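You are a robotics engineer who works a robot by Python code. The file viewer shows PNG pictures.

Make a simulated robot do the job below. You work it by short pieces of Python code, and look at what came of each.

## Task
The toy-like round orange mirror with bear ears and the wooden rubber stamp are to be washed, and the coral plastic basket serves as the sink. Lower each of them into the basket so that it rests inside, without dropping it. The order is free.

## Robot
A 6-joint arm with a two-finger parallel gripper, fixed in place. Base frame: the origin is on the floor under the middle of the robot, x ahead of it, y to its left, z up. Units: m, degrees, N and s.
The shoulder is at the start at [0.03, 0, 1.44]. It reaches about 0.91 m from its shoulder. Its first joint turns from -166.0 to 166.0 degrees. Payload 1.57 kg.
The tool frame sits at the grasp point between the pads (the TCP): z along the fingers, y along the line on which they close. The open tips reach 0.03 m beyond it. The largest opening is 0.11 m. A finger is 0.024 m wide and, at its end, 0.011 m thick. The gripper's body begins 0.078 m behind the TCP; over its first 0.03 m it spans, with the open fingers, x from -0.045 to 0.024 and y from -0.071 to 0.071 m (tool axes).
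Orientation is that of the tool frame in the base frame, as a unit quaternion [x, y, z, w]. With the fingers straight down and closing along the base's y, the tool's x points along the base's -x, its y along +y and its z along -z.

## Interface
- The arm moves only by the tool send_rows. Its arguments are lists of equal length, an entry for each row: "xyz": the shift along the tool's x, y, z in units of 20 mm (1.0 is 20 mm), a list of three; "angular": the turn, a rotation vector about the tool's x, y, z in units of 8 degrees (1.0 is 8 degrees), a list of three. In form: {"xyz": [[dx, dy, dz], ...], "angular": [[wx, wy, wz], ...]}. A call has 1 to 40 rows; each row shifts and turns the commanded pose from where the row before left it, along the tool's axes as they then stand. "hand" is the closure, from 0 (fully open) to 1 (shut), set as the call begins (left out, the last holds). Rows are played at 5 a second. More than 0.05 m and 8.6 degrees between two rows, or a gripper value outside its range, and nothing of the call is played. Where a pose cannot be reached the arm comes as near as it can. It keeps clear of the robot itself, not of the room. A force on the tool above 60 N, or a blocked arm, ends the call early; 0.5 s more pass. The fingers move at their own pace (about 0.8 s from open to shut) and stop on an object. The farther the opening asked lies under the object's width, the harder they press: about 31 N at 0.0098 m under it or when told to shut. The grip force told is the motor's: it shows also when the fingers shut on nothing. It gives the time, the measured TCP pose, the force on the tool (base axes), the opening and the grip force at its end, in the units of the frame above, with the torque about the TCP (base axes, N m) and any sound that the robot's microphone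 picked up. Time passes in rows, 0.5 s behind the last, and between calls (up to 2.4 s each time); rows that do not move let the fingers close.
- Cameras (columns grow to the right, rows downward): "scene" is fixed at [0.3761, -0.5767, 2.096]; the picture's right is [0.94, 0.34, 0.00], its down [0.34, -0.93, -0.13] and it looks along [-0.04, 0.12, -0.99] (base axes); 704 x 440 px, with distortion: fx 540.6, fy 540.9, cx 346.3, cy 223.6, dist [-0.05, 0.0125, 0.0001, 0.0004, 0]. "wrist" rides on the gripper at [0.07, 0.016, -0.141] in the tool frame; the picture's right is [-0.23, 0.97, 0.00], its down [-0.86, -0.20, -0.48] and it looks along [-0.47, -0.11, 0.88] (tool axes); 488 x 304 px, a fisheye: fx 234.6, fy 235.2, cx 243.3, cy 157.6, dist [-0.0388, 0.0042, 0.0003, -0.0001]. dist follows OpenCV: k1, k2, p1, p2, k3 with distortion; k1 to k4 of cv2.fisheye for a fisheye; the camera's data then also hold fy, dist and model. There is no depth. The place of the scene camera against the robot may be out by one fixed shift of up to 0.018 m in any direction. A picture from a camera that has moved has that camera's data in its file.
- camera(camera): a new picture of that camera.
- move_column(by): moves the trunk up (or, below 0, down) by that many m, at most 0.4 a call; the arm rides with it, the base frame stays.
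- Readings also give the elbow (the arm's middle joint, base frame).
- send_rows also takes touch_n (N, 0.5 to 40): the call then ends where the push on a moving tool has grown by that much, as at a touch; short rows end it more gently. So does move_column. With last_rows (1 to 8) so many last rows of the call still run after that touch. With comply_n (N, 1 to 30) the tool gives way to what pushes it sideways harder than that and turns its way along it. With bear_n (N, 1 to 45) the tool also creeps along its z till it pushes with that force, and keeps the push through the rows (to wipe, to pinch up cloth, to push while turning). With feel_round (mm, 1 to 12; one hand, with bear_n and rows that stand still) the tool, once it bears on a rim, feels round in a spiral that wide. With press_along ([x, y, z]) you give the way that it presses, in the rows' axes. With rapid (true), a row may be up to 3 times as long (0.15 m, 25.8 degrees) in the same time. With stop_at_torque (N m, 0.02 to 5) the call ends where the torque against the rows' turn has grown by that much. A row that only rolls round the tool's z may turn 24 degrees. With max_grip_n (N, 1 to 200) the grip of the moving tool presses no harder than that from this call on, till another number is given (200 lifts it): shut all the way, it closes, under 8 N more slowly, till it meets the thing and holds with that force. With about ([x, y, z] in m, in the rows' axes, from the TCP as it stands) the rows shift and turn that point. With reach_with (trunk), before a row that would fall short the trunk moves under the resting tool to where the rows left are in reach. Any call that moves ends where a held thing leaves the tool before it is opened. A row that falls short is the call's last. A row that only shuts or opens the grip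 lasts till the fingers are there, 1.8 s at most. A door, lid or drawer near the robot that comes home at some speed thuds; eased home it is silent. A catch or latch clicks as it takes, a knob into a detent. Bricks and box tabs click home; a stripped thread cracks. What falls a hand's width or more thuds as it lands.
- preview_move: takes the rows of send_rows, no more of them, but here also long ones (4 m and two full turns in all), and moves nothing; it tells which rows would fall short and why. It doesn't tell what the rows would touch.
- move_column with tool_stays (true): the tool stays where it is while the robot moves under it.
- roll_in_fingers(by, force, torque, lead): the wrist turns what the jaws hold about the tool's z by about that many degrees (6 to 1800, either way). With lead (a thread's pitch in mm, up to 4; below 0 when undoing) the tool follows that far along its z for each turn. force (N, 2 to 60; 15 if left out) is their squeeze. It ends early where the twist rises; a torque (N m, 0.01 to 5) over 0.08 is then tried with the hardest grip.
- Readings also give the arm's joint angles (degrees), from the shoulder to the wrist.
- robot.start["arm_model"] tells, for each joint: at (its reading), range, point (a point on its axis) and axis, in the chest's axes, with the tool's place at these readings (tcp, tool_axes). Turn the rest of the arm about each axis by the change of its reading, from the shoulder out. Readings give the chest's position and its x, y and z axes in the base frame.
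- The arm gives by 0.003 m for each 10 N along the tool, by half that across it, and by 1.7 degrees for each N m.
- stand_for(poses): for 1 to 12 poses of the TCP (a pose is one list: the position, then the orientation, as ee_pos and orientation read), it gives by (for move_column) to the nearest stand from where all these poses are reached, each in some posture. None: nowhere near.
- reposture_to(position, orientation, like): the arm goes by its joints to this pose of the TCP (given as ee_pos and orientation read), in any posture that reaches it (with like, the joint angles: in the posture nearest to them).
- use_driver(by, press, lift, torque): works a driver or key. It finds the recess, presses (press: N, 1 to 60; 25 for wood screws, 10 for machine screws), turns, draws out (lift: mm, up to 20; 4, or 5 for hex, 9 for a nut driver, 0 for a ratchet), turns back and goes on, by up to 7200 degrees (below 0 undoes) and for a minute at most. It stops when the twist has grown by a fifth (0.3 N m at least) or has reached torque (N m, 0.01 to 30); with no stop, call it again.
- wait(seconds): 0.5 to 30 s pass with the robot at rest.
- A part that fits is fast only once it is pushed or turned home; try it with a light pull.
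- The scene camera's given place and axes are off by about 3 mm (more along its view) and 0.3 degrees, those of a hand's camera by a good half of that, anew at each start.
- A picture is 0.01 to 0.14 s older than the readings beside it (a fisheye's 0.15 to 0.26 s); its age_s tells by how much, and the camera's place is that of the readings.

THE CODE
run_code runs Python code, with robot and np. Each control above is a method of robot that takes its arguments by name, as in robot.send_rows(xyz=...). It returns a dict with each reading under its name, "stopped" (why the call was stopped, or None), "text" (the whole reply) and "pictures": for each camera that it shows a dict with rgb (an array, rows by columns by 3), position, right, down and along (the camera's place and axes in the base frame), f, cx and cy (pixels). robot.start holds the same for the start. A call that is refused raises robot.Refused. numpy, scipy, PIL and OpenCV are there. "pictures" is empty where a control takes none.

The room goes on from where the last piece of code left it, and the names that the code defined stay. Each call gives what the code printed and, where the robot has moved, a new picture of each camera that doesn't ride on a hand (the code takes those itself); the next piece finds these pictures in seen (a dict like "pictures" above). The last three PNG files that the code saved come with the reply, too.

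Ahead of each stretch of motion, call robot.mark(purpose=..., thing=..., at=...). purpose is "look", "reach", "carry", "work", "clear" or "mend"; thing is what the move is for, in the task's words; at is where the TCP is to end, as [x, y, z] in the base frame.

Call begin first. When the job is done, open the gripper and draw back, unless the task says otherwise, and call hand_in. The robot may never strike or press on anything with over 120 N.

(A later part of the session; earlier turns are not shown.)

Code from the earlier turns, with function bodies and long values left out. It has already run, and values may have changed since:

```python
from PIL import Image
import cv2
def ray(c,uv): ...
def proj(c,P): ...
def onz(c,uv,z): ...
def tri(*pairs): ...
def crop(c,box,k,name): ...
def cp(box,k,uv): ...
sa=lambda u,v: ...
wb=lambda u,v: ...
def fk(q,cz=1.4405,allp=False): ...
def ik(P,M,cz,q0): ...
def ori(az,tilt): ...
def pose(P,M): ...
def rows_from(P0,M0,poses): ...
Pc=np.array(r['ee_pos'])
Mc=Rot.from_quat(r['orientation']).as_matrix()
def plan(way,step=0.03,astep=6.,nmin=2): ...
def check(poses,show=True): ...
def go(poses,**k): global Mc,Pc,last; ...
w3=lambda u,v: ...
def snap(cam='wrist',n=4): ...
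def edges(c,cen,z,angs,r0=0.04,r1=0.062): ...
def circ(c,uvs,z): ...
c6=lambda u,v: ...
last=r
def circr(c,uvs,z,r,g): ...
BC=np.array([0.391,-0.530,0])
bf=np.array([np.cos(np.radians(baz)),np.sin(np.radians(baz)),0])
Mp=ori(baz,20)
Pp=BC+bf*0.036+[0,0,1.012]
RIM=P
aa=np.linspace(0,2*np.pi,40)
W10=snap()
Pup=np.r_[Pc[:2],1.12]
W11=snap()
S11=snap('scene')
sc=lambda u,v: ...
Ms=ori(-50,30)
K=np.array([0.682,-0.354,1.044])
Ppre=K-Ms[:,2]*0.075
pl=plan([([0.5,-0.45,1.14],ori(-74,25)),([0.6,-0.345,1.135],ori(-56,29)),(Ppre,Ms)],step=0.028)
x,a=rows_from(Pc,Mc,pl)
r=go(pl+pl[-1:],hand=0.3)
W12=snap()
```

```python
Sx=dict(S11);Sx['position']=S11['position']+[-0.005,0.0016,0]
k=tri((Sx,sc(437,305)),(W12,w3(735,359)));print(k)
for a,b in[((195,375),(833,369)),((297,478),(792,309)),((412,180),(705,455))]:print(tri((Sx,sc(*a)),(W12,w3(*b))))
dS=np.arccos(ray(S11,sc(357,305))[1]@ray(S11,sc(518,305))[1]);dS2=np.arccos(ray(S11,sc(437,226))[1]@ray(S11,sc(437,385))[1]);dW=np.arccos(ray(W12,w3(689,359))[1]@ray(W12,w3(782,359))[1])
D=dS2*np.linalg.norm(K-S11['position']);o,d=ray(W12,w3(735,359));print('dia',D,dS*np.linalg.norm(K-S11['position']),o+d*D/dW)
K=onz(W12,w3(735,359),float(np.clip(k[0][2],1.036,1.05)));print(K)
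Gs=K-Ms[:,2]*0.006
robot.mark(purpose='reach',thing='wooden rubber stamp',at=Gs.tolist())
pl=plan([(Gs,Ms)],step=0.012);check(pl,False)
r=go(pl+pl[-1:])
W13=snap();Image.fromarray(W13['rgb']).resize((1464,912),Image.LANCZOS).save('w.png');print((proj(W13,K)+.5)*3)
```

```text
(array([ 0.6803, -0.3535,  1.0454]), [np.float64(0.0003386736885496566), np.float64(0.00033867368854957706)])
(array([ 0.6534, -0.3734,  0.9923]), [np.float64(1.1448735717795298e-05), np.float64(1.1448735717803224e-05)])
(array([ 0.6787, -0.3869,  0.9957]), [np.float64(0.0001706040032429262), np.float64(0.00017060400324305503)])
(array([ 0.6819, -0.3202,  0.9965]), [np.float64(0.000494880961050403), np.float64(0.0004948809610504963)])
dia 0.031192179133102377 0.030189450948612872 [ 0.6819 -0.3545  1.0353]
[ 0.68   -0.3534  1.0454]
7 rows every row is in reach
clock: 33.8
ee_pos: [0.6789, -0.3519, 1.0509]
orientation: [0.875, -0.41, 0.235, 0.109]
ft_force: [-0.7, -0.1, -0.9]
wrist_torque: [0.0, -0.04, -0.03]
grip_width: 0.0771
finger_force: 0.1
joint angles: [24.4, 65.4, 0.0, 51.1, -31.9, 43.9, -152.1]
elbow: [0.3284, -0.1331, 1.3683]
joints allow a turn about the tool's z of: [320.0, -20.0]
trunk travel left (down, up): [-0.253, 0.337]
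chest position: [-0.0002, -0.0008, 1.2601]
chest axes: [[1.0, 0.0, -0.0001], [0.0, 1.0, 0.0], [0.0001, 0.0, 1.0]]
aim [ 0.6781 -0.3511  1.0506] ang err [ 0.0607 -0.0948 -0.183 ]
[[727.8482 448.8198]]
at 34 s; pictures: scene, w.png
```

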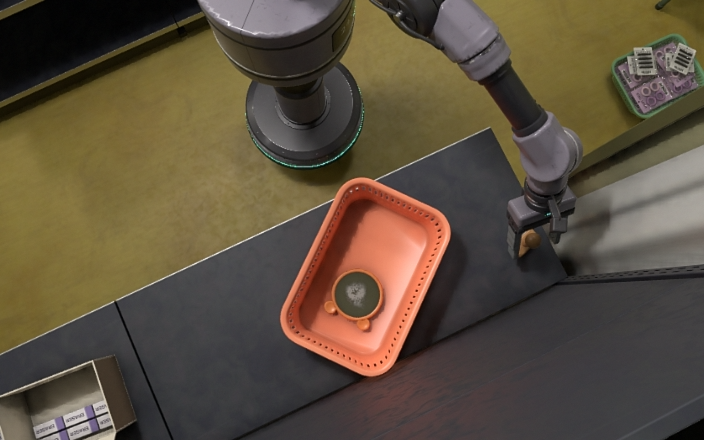

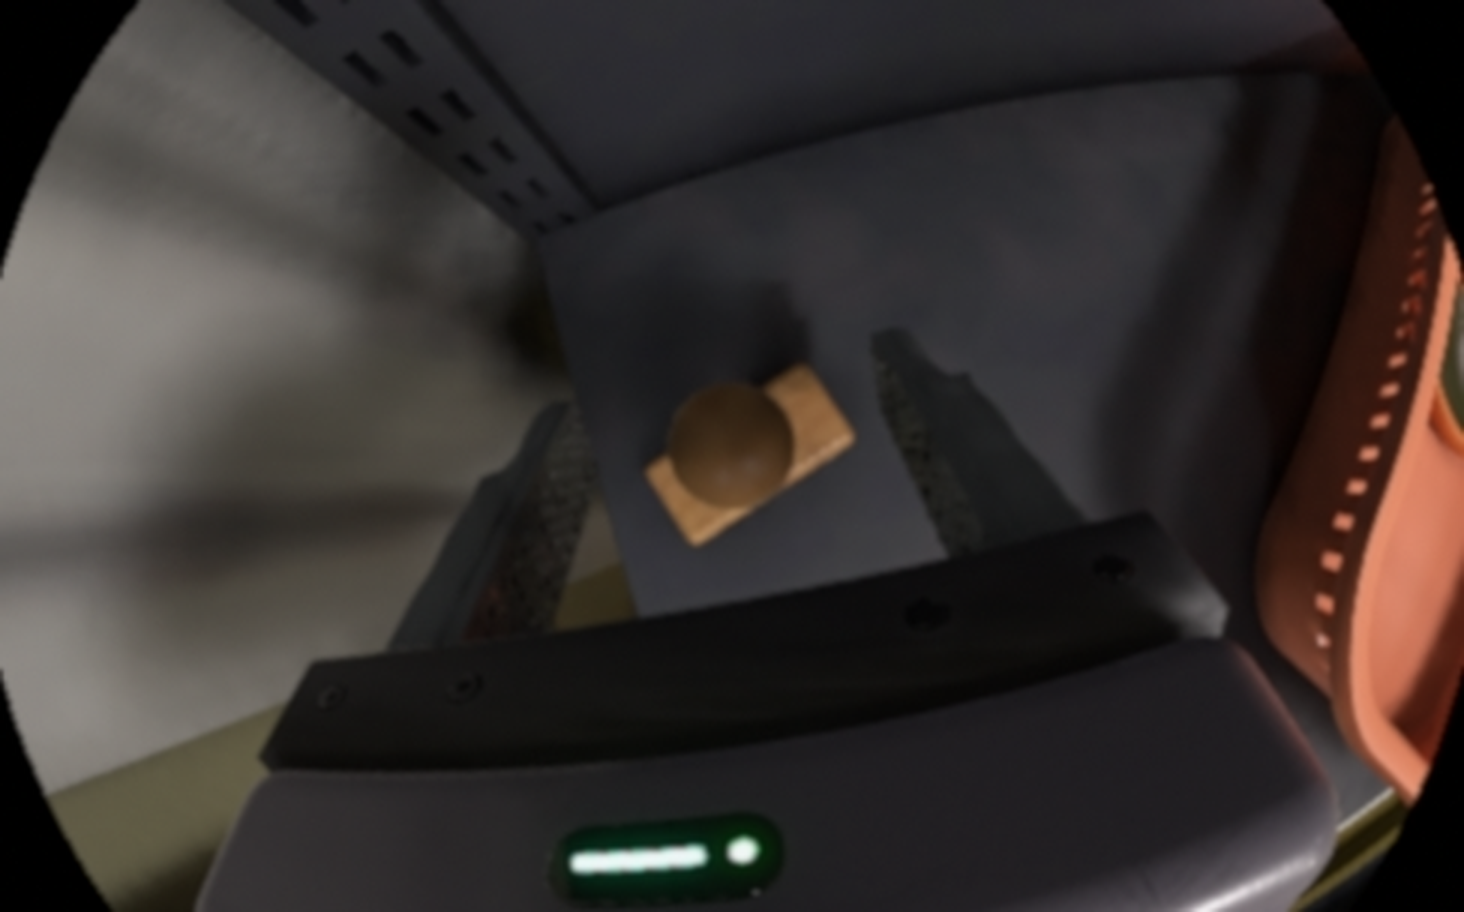

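```python
r=go([(Pc,Mc)]*3,hand=1,max_grip_n=22)
W14=snap();Image.fromarray(W14['rgb']).resize((976,608),Image.LANCZOS).save('w.png')
Mq=ori(-88,30);Pq=BC-bf*0.072+[0,0,Pc[2]+0.004]
pl=plan([(Pc+[-0.003,0.002,0.04],Ms),([0.645,-0.355,1.165],ori(-57,30)),([0.57,-0.385,1.185],ori(-68,30)),([0.44,-0.44,1.18],ori(-84,30)),(np.r_[Pq[:2],1.14],Mq)],step=0.024);check(pl)
print(ik(Pq,Mq,1.26,[41,43,0,94,-56,36,-101]))
```

```text
clock: 36.4
ee_pos: [0.6788, -0.3527, 1.0505]
orientation: [0.875, -0.41, 0.235, 0.108]
ft_force: [0.3, 0.7, -0.6]
mean force: [0.05, -0.03, -0.11]
wrist_torque: [-0.04, -0.03, 0.02]
grip_width: 0.0301
finger_force: 18.4
joint angles: [24.5, 65.5, 0.0, 50.9, -31.8, 43.9, -152.3]
elbow: [0.3285, -0.1375, 1.3687]
joints allow a turn about the tool's z of: [320.0, -20.0]
trunk travel left (down, up): [-0.253, 0.337]
chest position: [-0.0003, -0.0008, 1.2601]
chest axes: [[1.0, 0.0, 0.0], [0.0, 1.0, 0.0], [0.0, 0.0, 1.0]]
aim [ 0.6781 -0.3511  1.0506] ang err [ 0.161  -0.1415 -0.1561]
21 rows every row is in reach
[ 0.6779 -0.3505  1.0578] [  24.   64.    0.   52.  -32.   44. -152.] 0.0
[ 0.6771 -0.3496  1.0721] [  24.   63.    0.   52.  -32.   45. -153.] 0.0
[ 0.6748 -0.3491  1.0929] [  24.   61.    0.   53.  -32.   47. -154.] 0.0
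[ 0.67   -0.3498  1.1156] [  24.   58.    0.   53.  -33.   50. -154.] 0.0
[ 0.6622 -0.3512  1.1385] [  24.   56.    0.   54.  -34.   53. -153.] 0.0
[ 0.6523 -0.3533  1.1571] [  25.   53.    0.   55.  -35.   55. -152.] 0.0
[ 0.6409 -0.3561  1.1677] [  25.   51.    0.   58.  -36.   55. -150.] 0.0
[ 0.6242 -0.3622  1.1751] [  26.   49.    0.   61.  -38.   55. -147.] 0.0
[ 0.6035 -0.3708  1.1809] [  27.   46.    0.   65.  -39.   55. -144.] 0.0
[ 0.5818 -0.3801  1.1844] [  28.   44.    0.   69.  -40.   54. -142.] 0.0
[ 0.5618 -0.3884  1.185 ] [  29.   42.    0.   72.  -41.   53. -139.] 0.0
[ 0.5416 -0.3967  1.1848] [  31.   40.    0.   76.  -41.   52. -136.] 0.0
[ 0.5209 -0.4053  1.1844] [  32.   38.    0.   79.  -42.   51. -134.] 0.0
[ 0.5003 -0.4139  1.1838] [  34.   37.    0.   81.  -43.   50. -132.] 0.0
[ 0.4802 -0.4225  1.1829] [  35.   36.    0.   84.  -44.   49. -130.] 0.0
[ 0.4611 -0.4307  1.1818] [  37.   35.    0.   86.  -44.   48. -128.] 0.0
[ 0.4436 -0.4384  1.1804] [  38.   34.    0.   88.  -45.   48. -126.] 0.0
[ 0.4279 -0.4455  1.1746] [  40.   33.    0.   89.  -46.   47. -124.] 0.0
[ 0.4136 -0.4521  1.159 ] [  41.   34.    0.   92.  -47.   44. -121.] 0.0
[ 0.4048 -0.4563  1.1463] [  42.   35.    0.   93.  -48.   42. -118.] 0.0
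[ 0.4005 -0.4583  1.14  ] [  43.   35.    0.   93.  -49.   41. -117.] 0.0
(array([ 42.6089,  43.8631,   0.    ,  95.6257, -58.4383,  31.9353, -99.9855]), np.float64(7.779385130135928e-11))
at 36 s; pictures: scene, w.png
```

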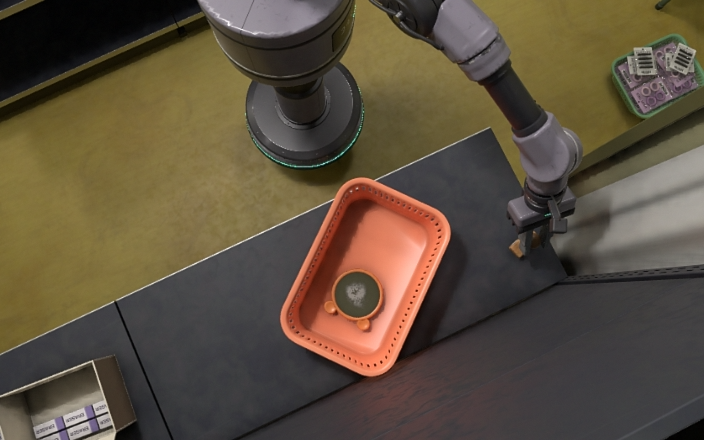

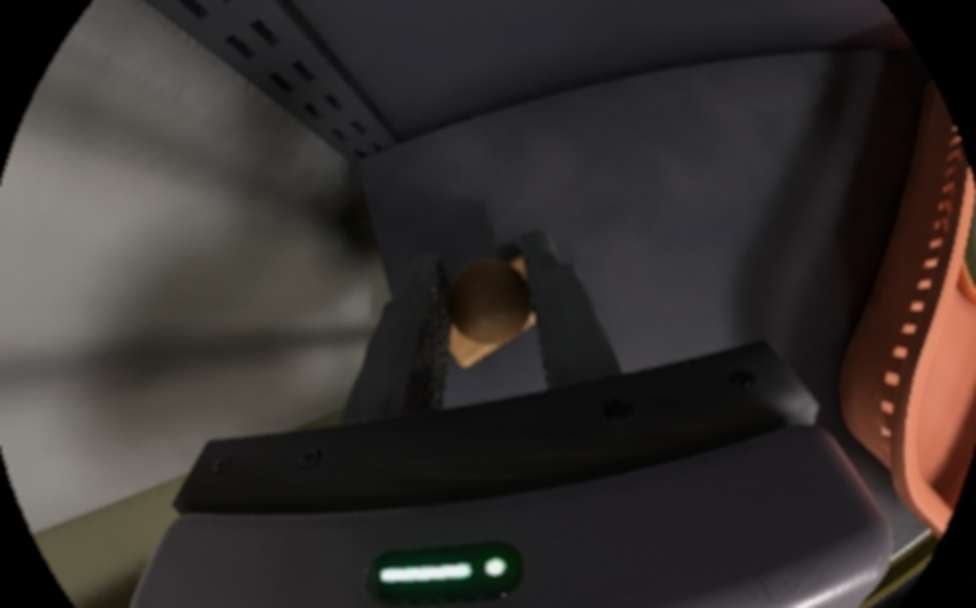

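```python
robot.mark(purpose='carry',thing='wooden rubber stamp',at=Pq.tolist())
r=go(pl)
W15=snap()
t=cv2.resize(W15['rgb'],None,fx=2,fy=2,interpolation=cv2.INTER_CUBIC)
cv2.polylines(t,[((proj(W15,RIM+[.003,0,0])+.5)*2).astype(np.int32)],True,(0,255,0),1)
C=np.c_[Pq[0]+.035*np.cos(aa),Pq[1]-.003+.035*np.sin(aa),np.full(40,.98)]
cv2.polylines(t,[((proj(W15,C)+.5)*2).astype(np.int32)],True,(0,0,255),1)
Image.fromarray(t).save('w.png')
```

```text
clock: 41.1
ee_pos: [0.4012, -0.4586, 1.1408]
orientation: [0.694, -0.672, 0.187, 0.178]
ft_force: [-0.6, -0.1, -0.9]
wrist_torque: [0.0, -0.02, 0.01]
grip_width: 0.0301
finger_force: 18.2
joint angles: [42.7, 35.3, 0.0, 93.3, -48.3, 41.0, -117.1]
elbow: [0.1964, -0.1548, 1.5173]
joints allow a turn about the tool's z of: [290.0, -50.0]
trunk travel left (down, up): [-0.253, 0.337]
chest position: [-0.0004, -0.0007, 1.2602]
chest axes: [[1.0, 0.0, 0.0001], [0.0, 1.0, -0.0001], [-0.0001, 0.0001, 1.0]]
aim [ 0.4005 -0.4583  1.14  ] ang err [ 0.084  -0.2416 -0.0892]
at 41 s; pictures: scene, w.png
```

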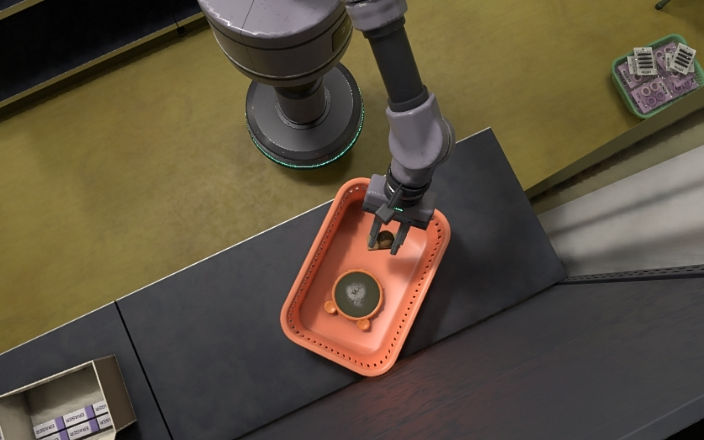

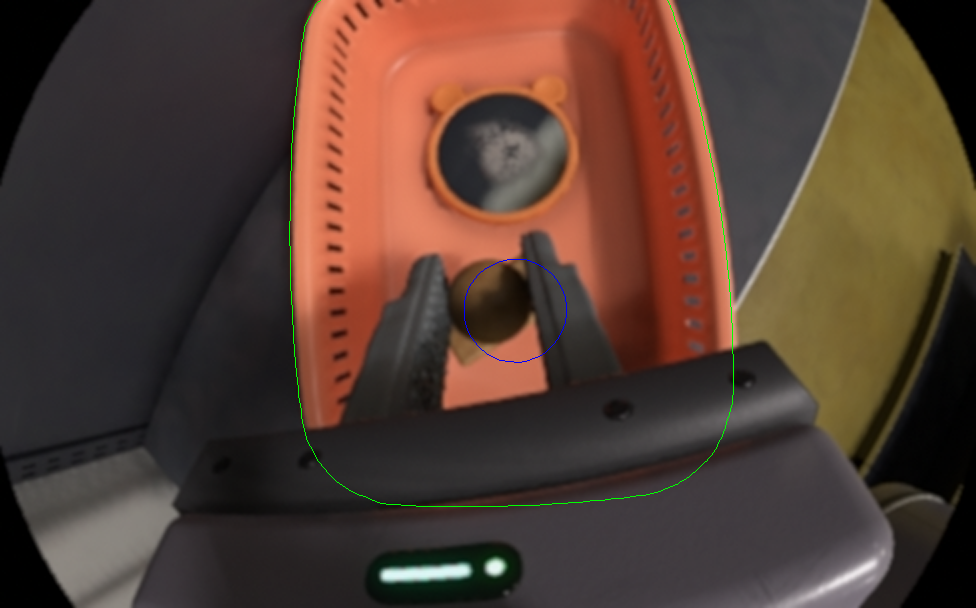

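```python
r=go(plan([(np.r_[Pq[:2],1.07],Mq)],step=0.014))
if not r['stopped']:
    r=go(plan([(np.r_[Pq[:2],1.044],Mq)],step=0.0025),touch_n=2.0)
W16=snap();Image.fromarray(W16['rgb']).resize((976,608),Image.LANCZOS).save('w.png')
```

```text
clock: 42.7
ee_pos: [0.4025, -0.4592, 1.0702]
orientation: [0.695, -0.671, 0.187, 0.178]
ft_force: [1.5, 0.0, -0.2]
wrist_torque: [0.02, 0.01, -0.05]
grip_width: 0.0301
finger_force: 17.9
joint angles: [42.6, 42.3, 0.0, 95.2, -55.9, 33.3, -103.6]
elbow: [0.2173, -0.1738, 1.4928]
joints allow a turn about the tool's z of: [270.0, -70.0]
trunk travel left (down, up): [-0.253, 0.337]
chest position: [-0.0002, -0.0009, 1.2601]
chest axes: [[1.0, 0.0, -0.0001], [0.0, 1.0, 0.0001], [0.0001, -0.0001, 1.0]]
aim [ 0.4005 -0.4583  1.07  ] ang err [ 0.0832 -0.1997  0.0674]
clock: 45.1
ee_pos: [0.4026, -0.4596, 1.054]
orientation: [0.694, -0.672, 0.187, 0.178]
ft_force: [0.1, 0.6, 0.1]
wrist_torque: [-0.01, -0.01, -0.01]
grip_width: 0.0301
finger_force: 18.6
joint angles: [42.6, 44.1, 0.0, 95.2, -58.0, 31.9, -100.4]
elbow: [0.2242, -0.178, 1.4793]
joints allow a turn about the tool's z of: [270.0, -70.0]
trunk travel left (down, up): [-0.253, 0.337]
chest position: [-0.0003, -0.0007, 1.2601]
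chest axes: [[1.0, 0.0, 0.0], [0.0, 1.0, -0.0001], [0.0, 0.0001, 1.0]]
stopped in row 9: the force on the tool changed by as much as was asked; the commanded pose now lies on the row's line, as far along as the tool got
aim [ 0.4005 -0.4583  1.044 ] ang err [ 0.084  -0.2416 -0.0892]
at 45 s; pictures: scene, w.png
```

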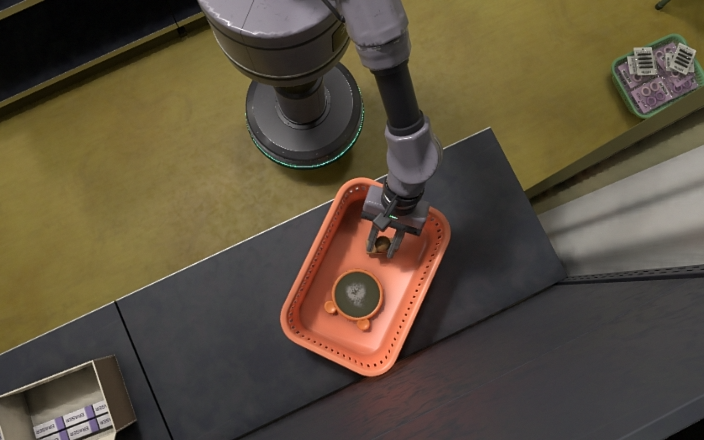

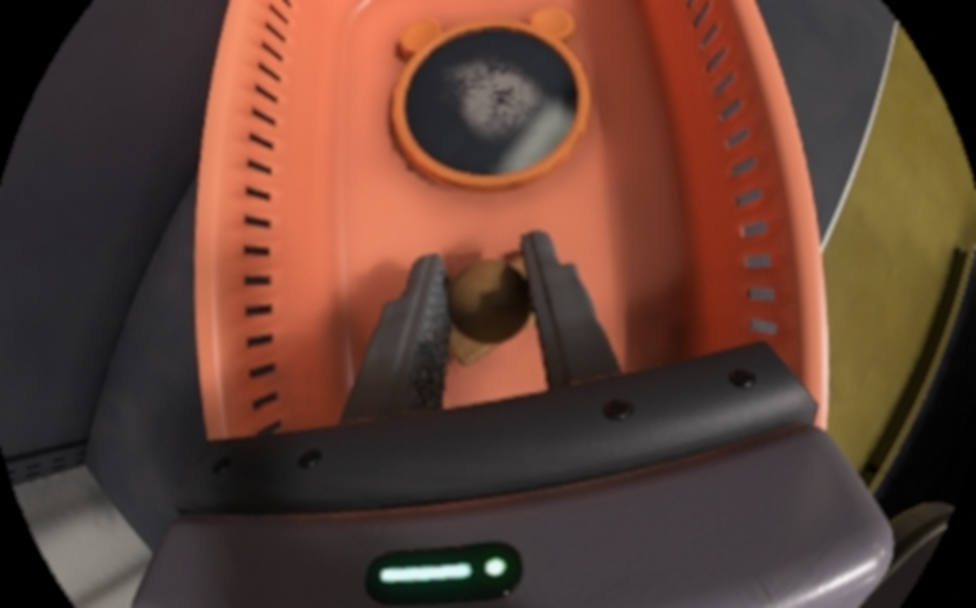

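```python
Pe=Pc-Mc[:,2]*0.17+[-0.02,0.02,0.01]
robot.mark(purpose='clear',thing='wooden rubber stamp',at=Pe.tolist())
r=go([(Pc,Mc)]*2,hand=0.3)
pl=plan([(Pc-Mc[:,2]*0.06,Mc),(Pe,Mc)],step=0.022);check(pl,False)
r=go(pl,hand=0)
SE=snap('scene');WE=snap()
crop(SE,(260,160,480,390),4,'a.png');Image.fromarray(WE['rgb']).resize((976,608),Image.LANCZOS).save('w.png')
```

```text
clock: 46.2
ee_pos: [0.4027, -0.4596, 1.054]
orientation: [0.694, -0.672, 0.187, 0.178]
ft_force: [0.6, -0.7, -0.3]
mean force: [0.03, 0.15, -0.04]
wrist_torque: [-0.03, -0.01, 0.01]
grip_width: 0.0771
finger_force: 0.1
joint angles: [42.6, 44.1, 0.0, 95.2, -58.0, 31.9, -100.4]
elbow: [0.2227, -0.1775, 1.4809]
joints allow a turn about the tool's z of: [270.0, -70.0]
trunk travel left (down, up): [-0.253, 0.337]
chest position: [-0.0003, -0.0008, 1.2601]
chest axes: [[1.0, 0.0, 0.0], [0.0, 1.0, 0.0], [0.0, 0.0, 1.0]]
aim [ 0.4026 -0.4596  1.054 ] ang err [ 0. -0.  0.]
11 rows every row is in reach
clock: 48.9
ee_pos: [0.3785, -0.3532, 1.2107]
orientation: [0.695, -0.671, 0.187, 0.178]
ft_force: [-0.5, -0.1, 1.0]
wrist_torque: [-0.02, 0.02, 0.01]
grip_width: 0.1103
finger_force: 0.0
joint angles: [34.1, 17.2, 0.0, 108.6, -49.9, 48.4, -113.2]
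elbow: [0.1431, -0.0745, 1.5768]
joints allow a turn about the tool's z of: [280.0, -60.0]
trunk travel left (down, up): [-0.253, 0.337]
chest position: [-0.0002, -0.0009, 1.2601]
chest axes: [[1.0, 0.0, -0.0001], [0.0, 1.0, 0.0001], [0.0001, -0.0001, 1.0]]
aim [ 0.3791 -0.3549  1.2113] ang err [-0.001   0.0418  0.1565]
at 49 s; pictures: scene, a.png, w.png
```

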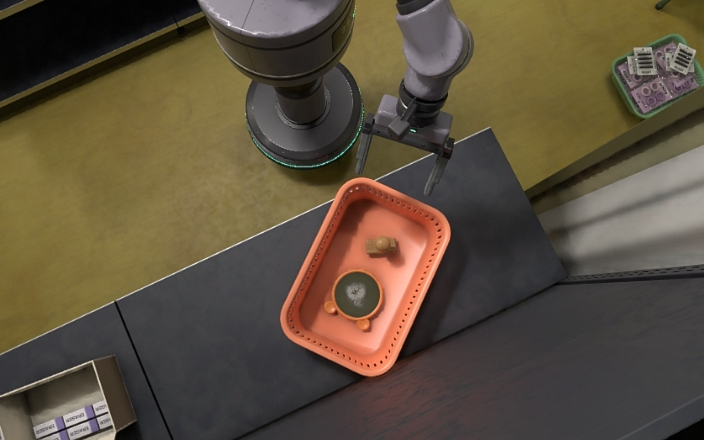

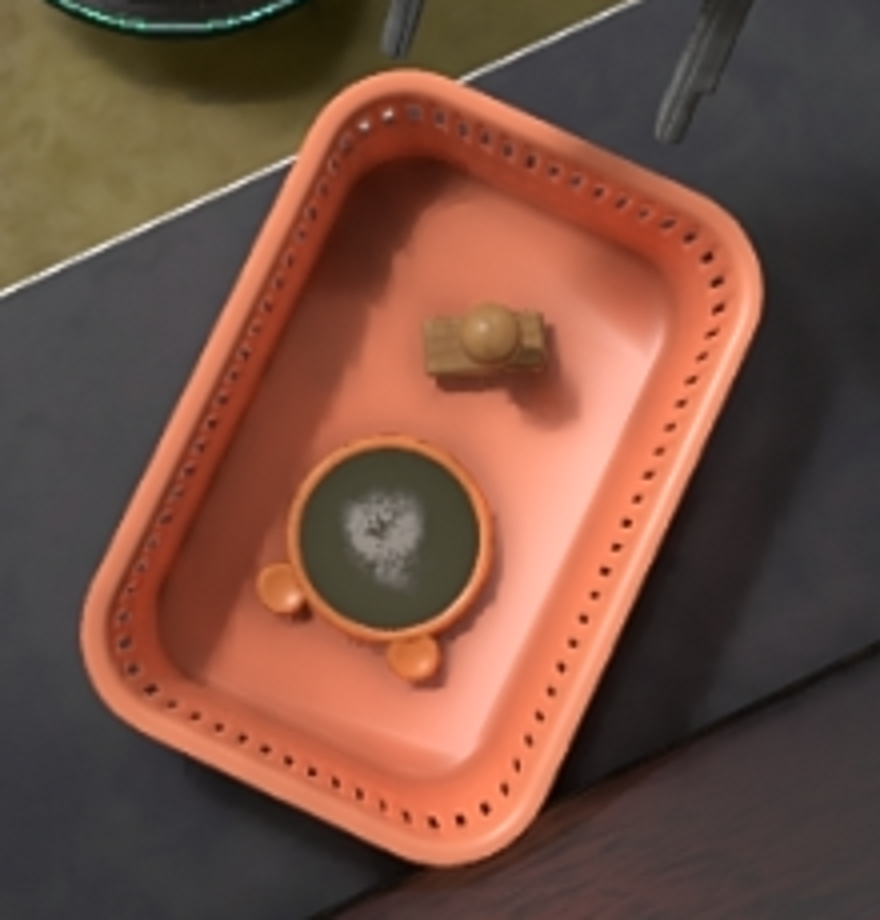

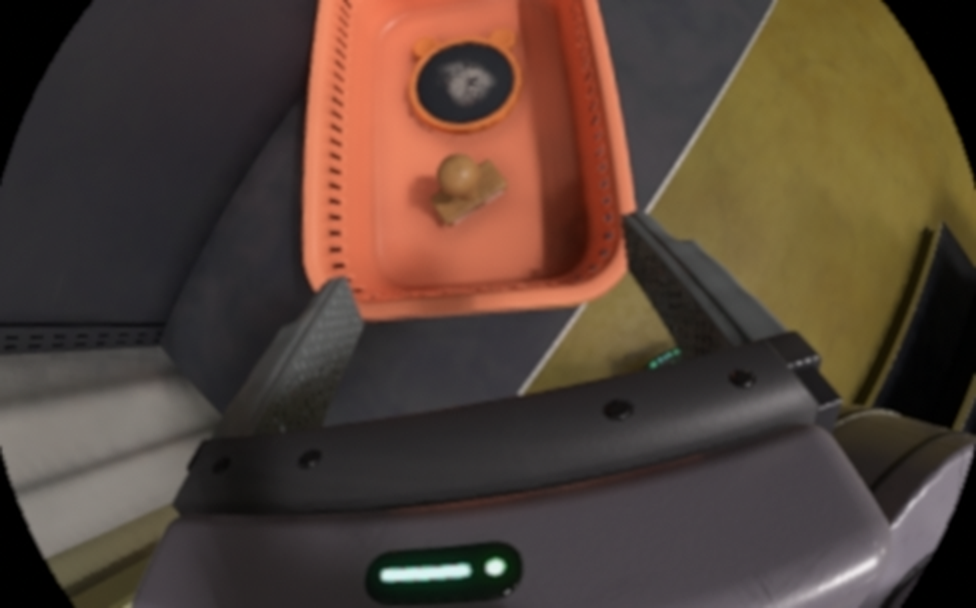

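Request:
hand_in()

```text
Handed in.
```

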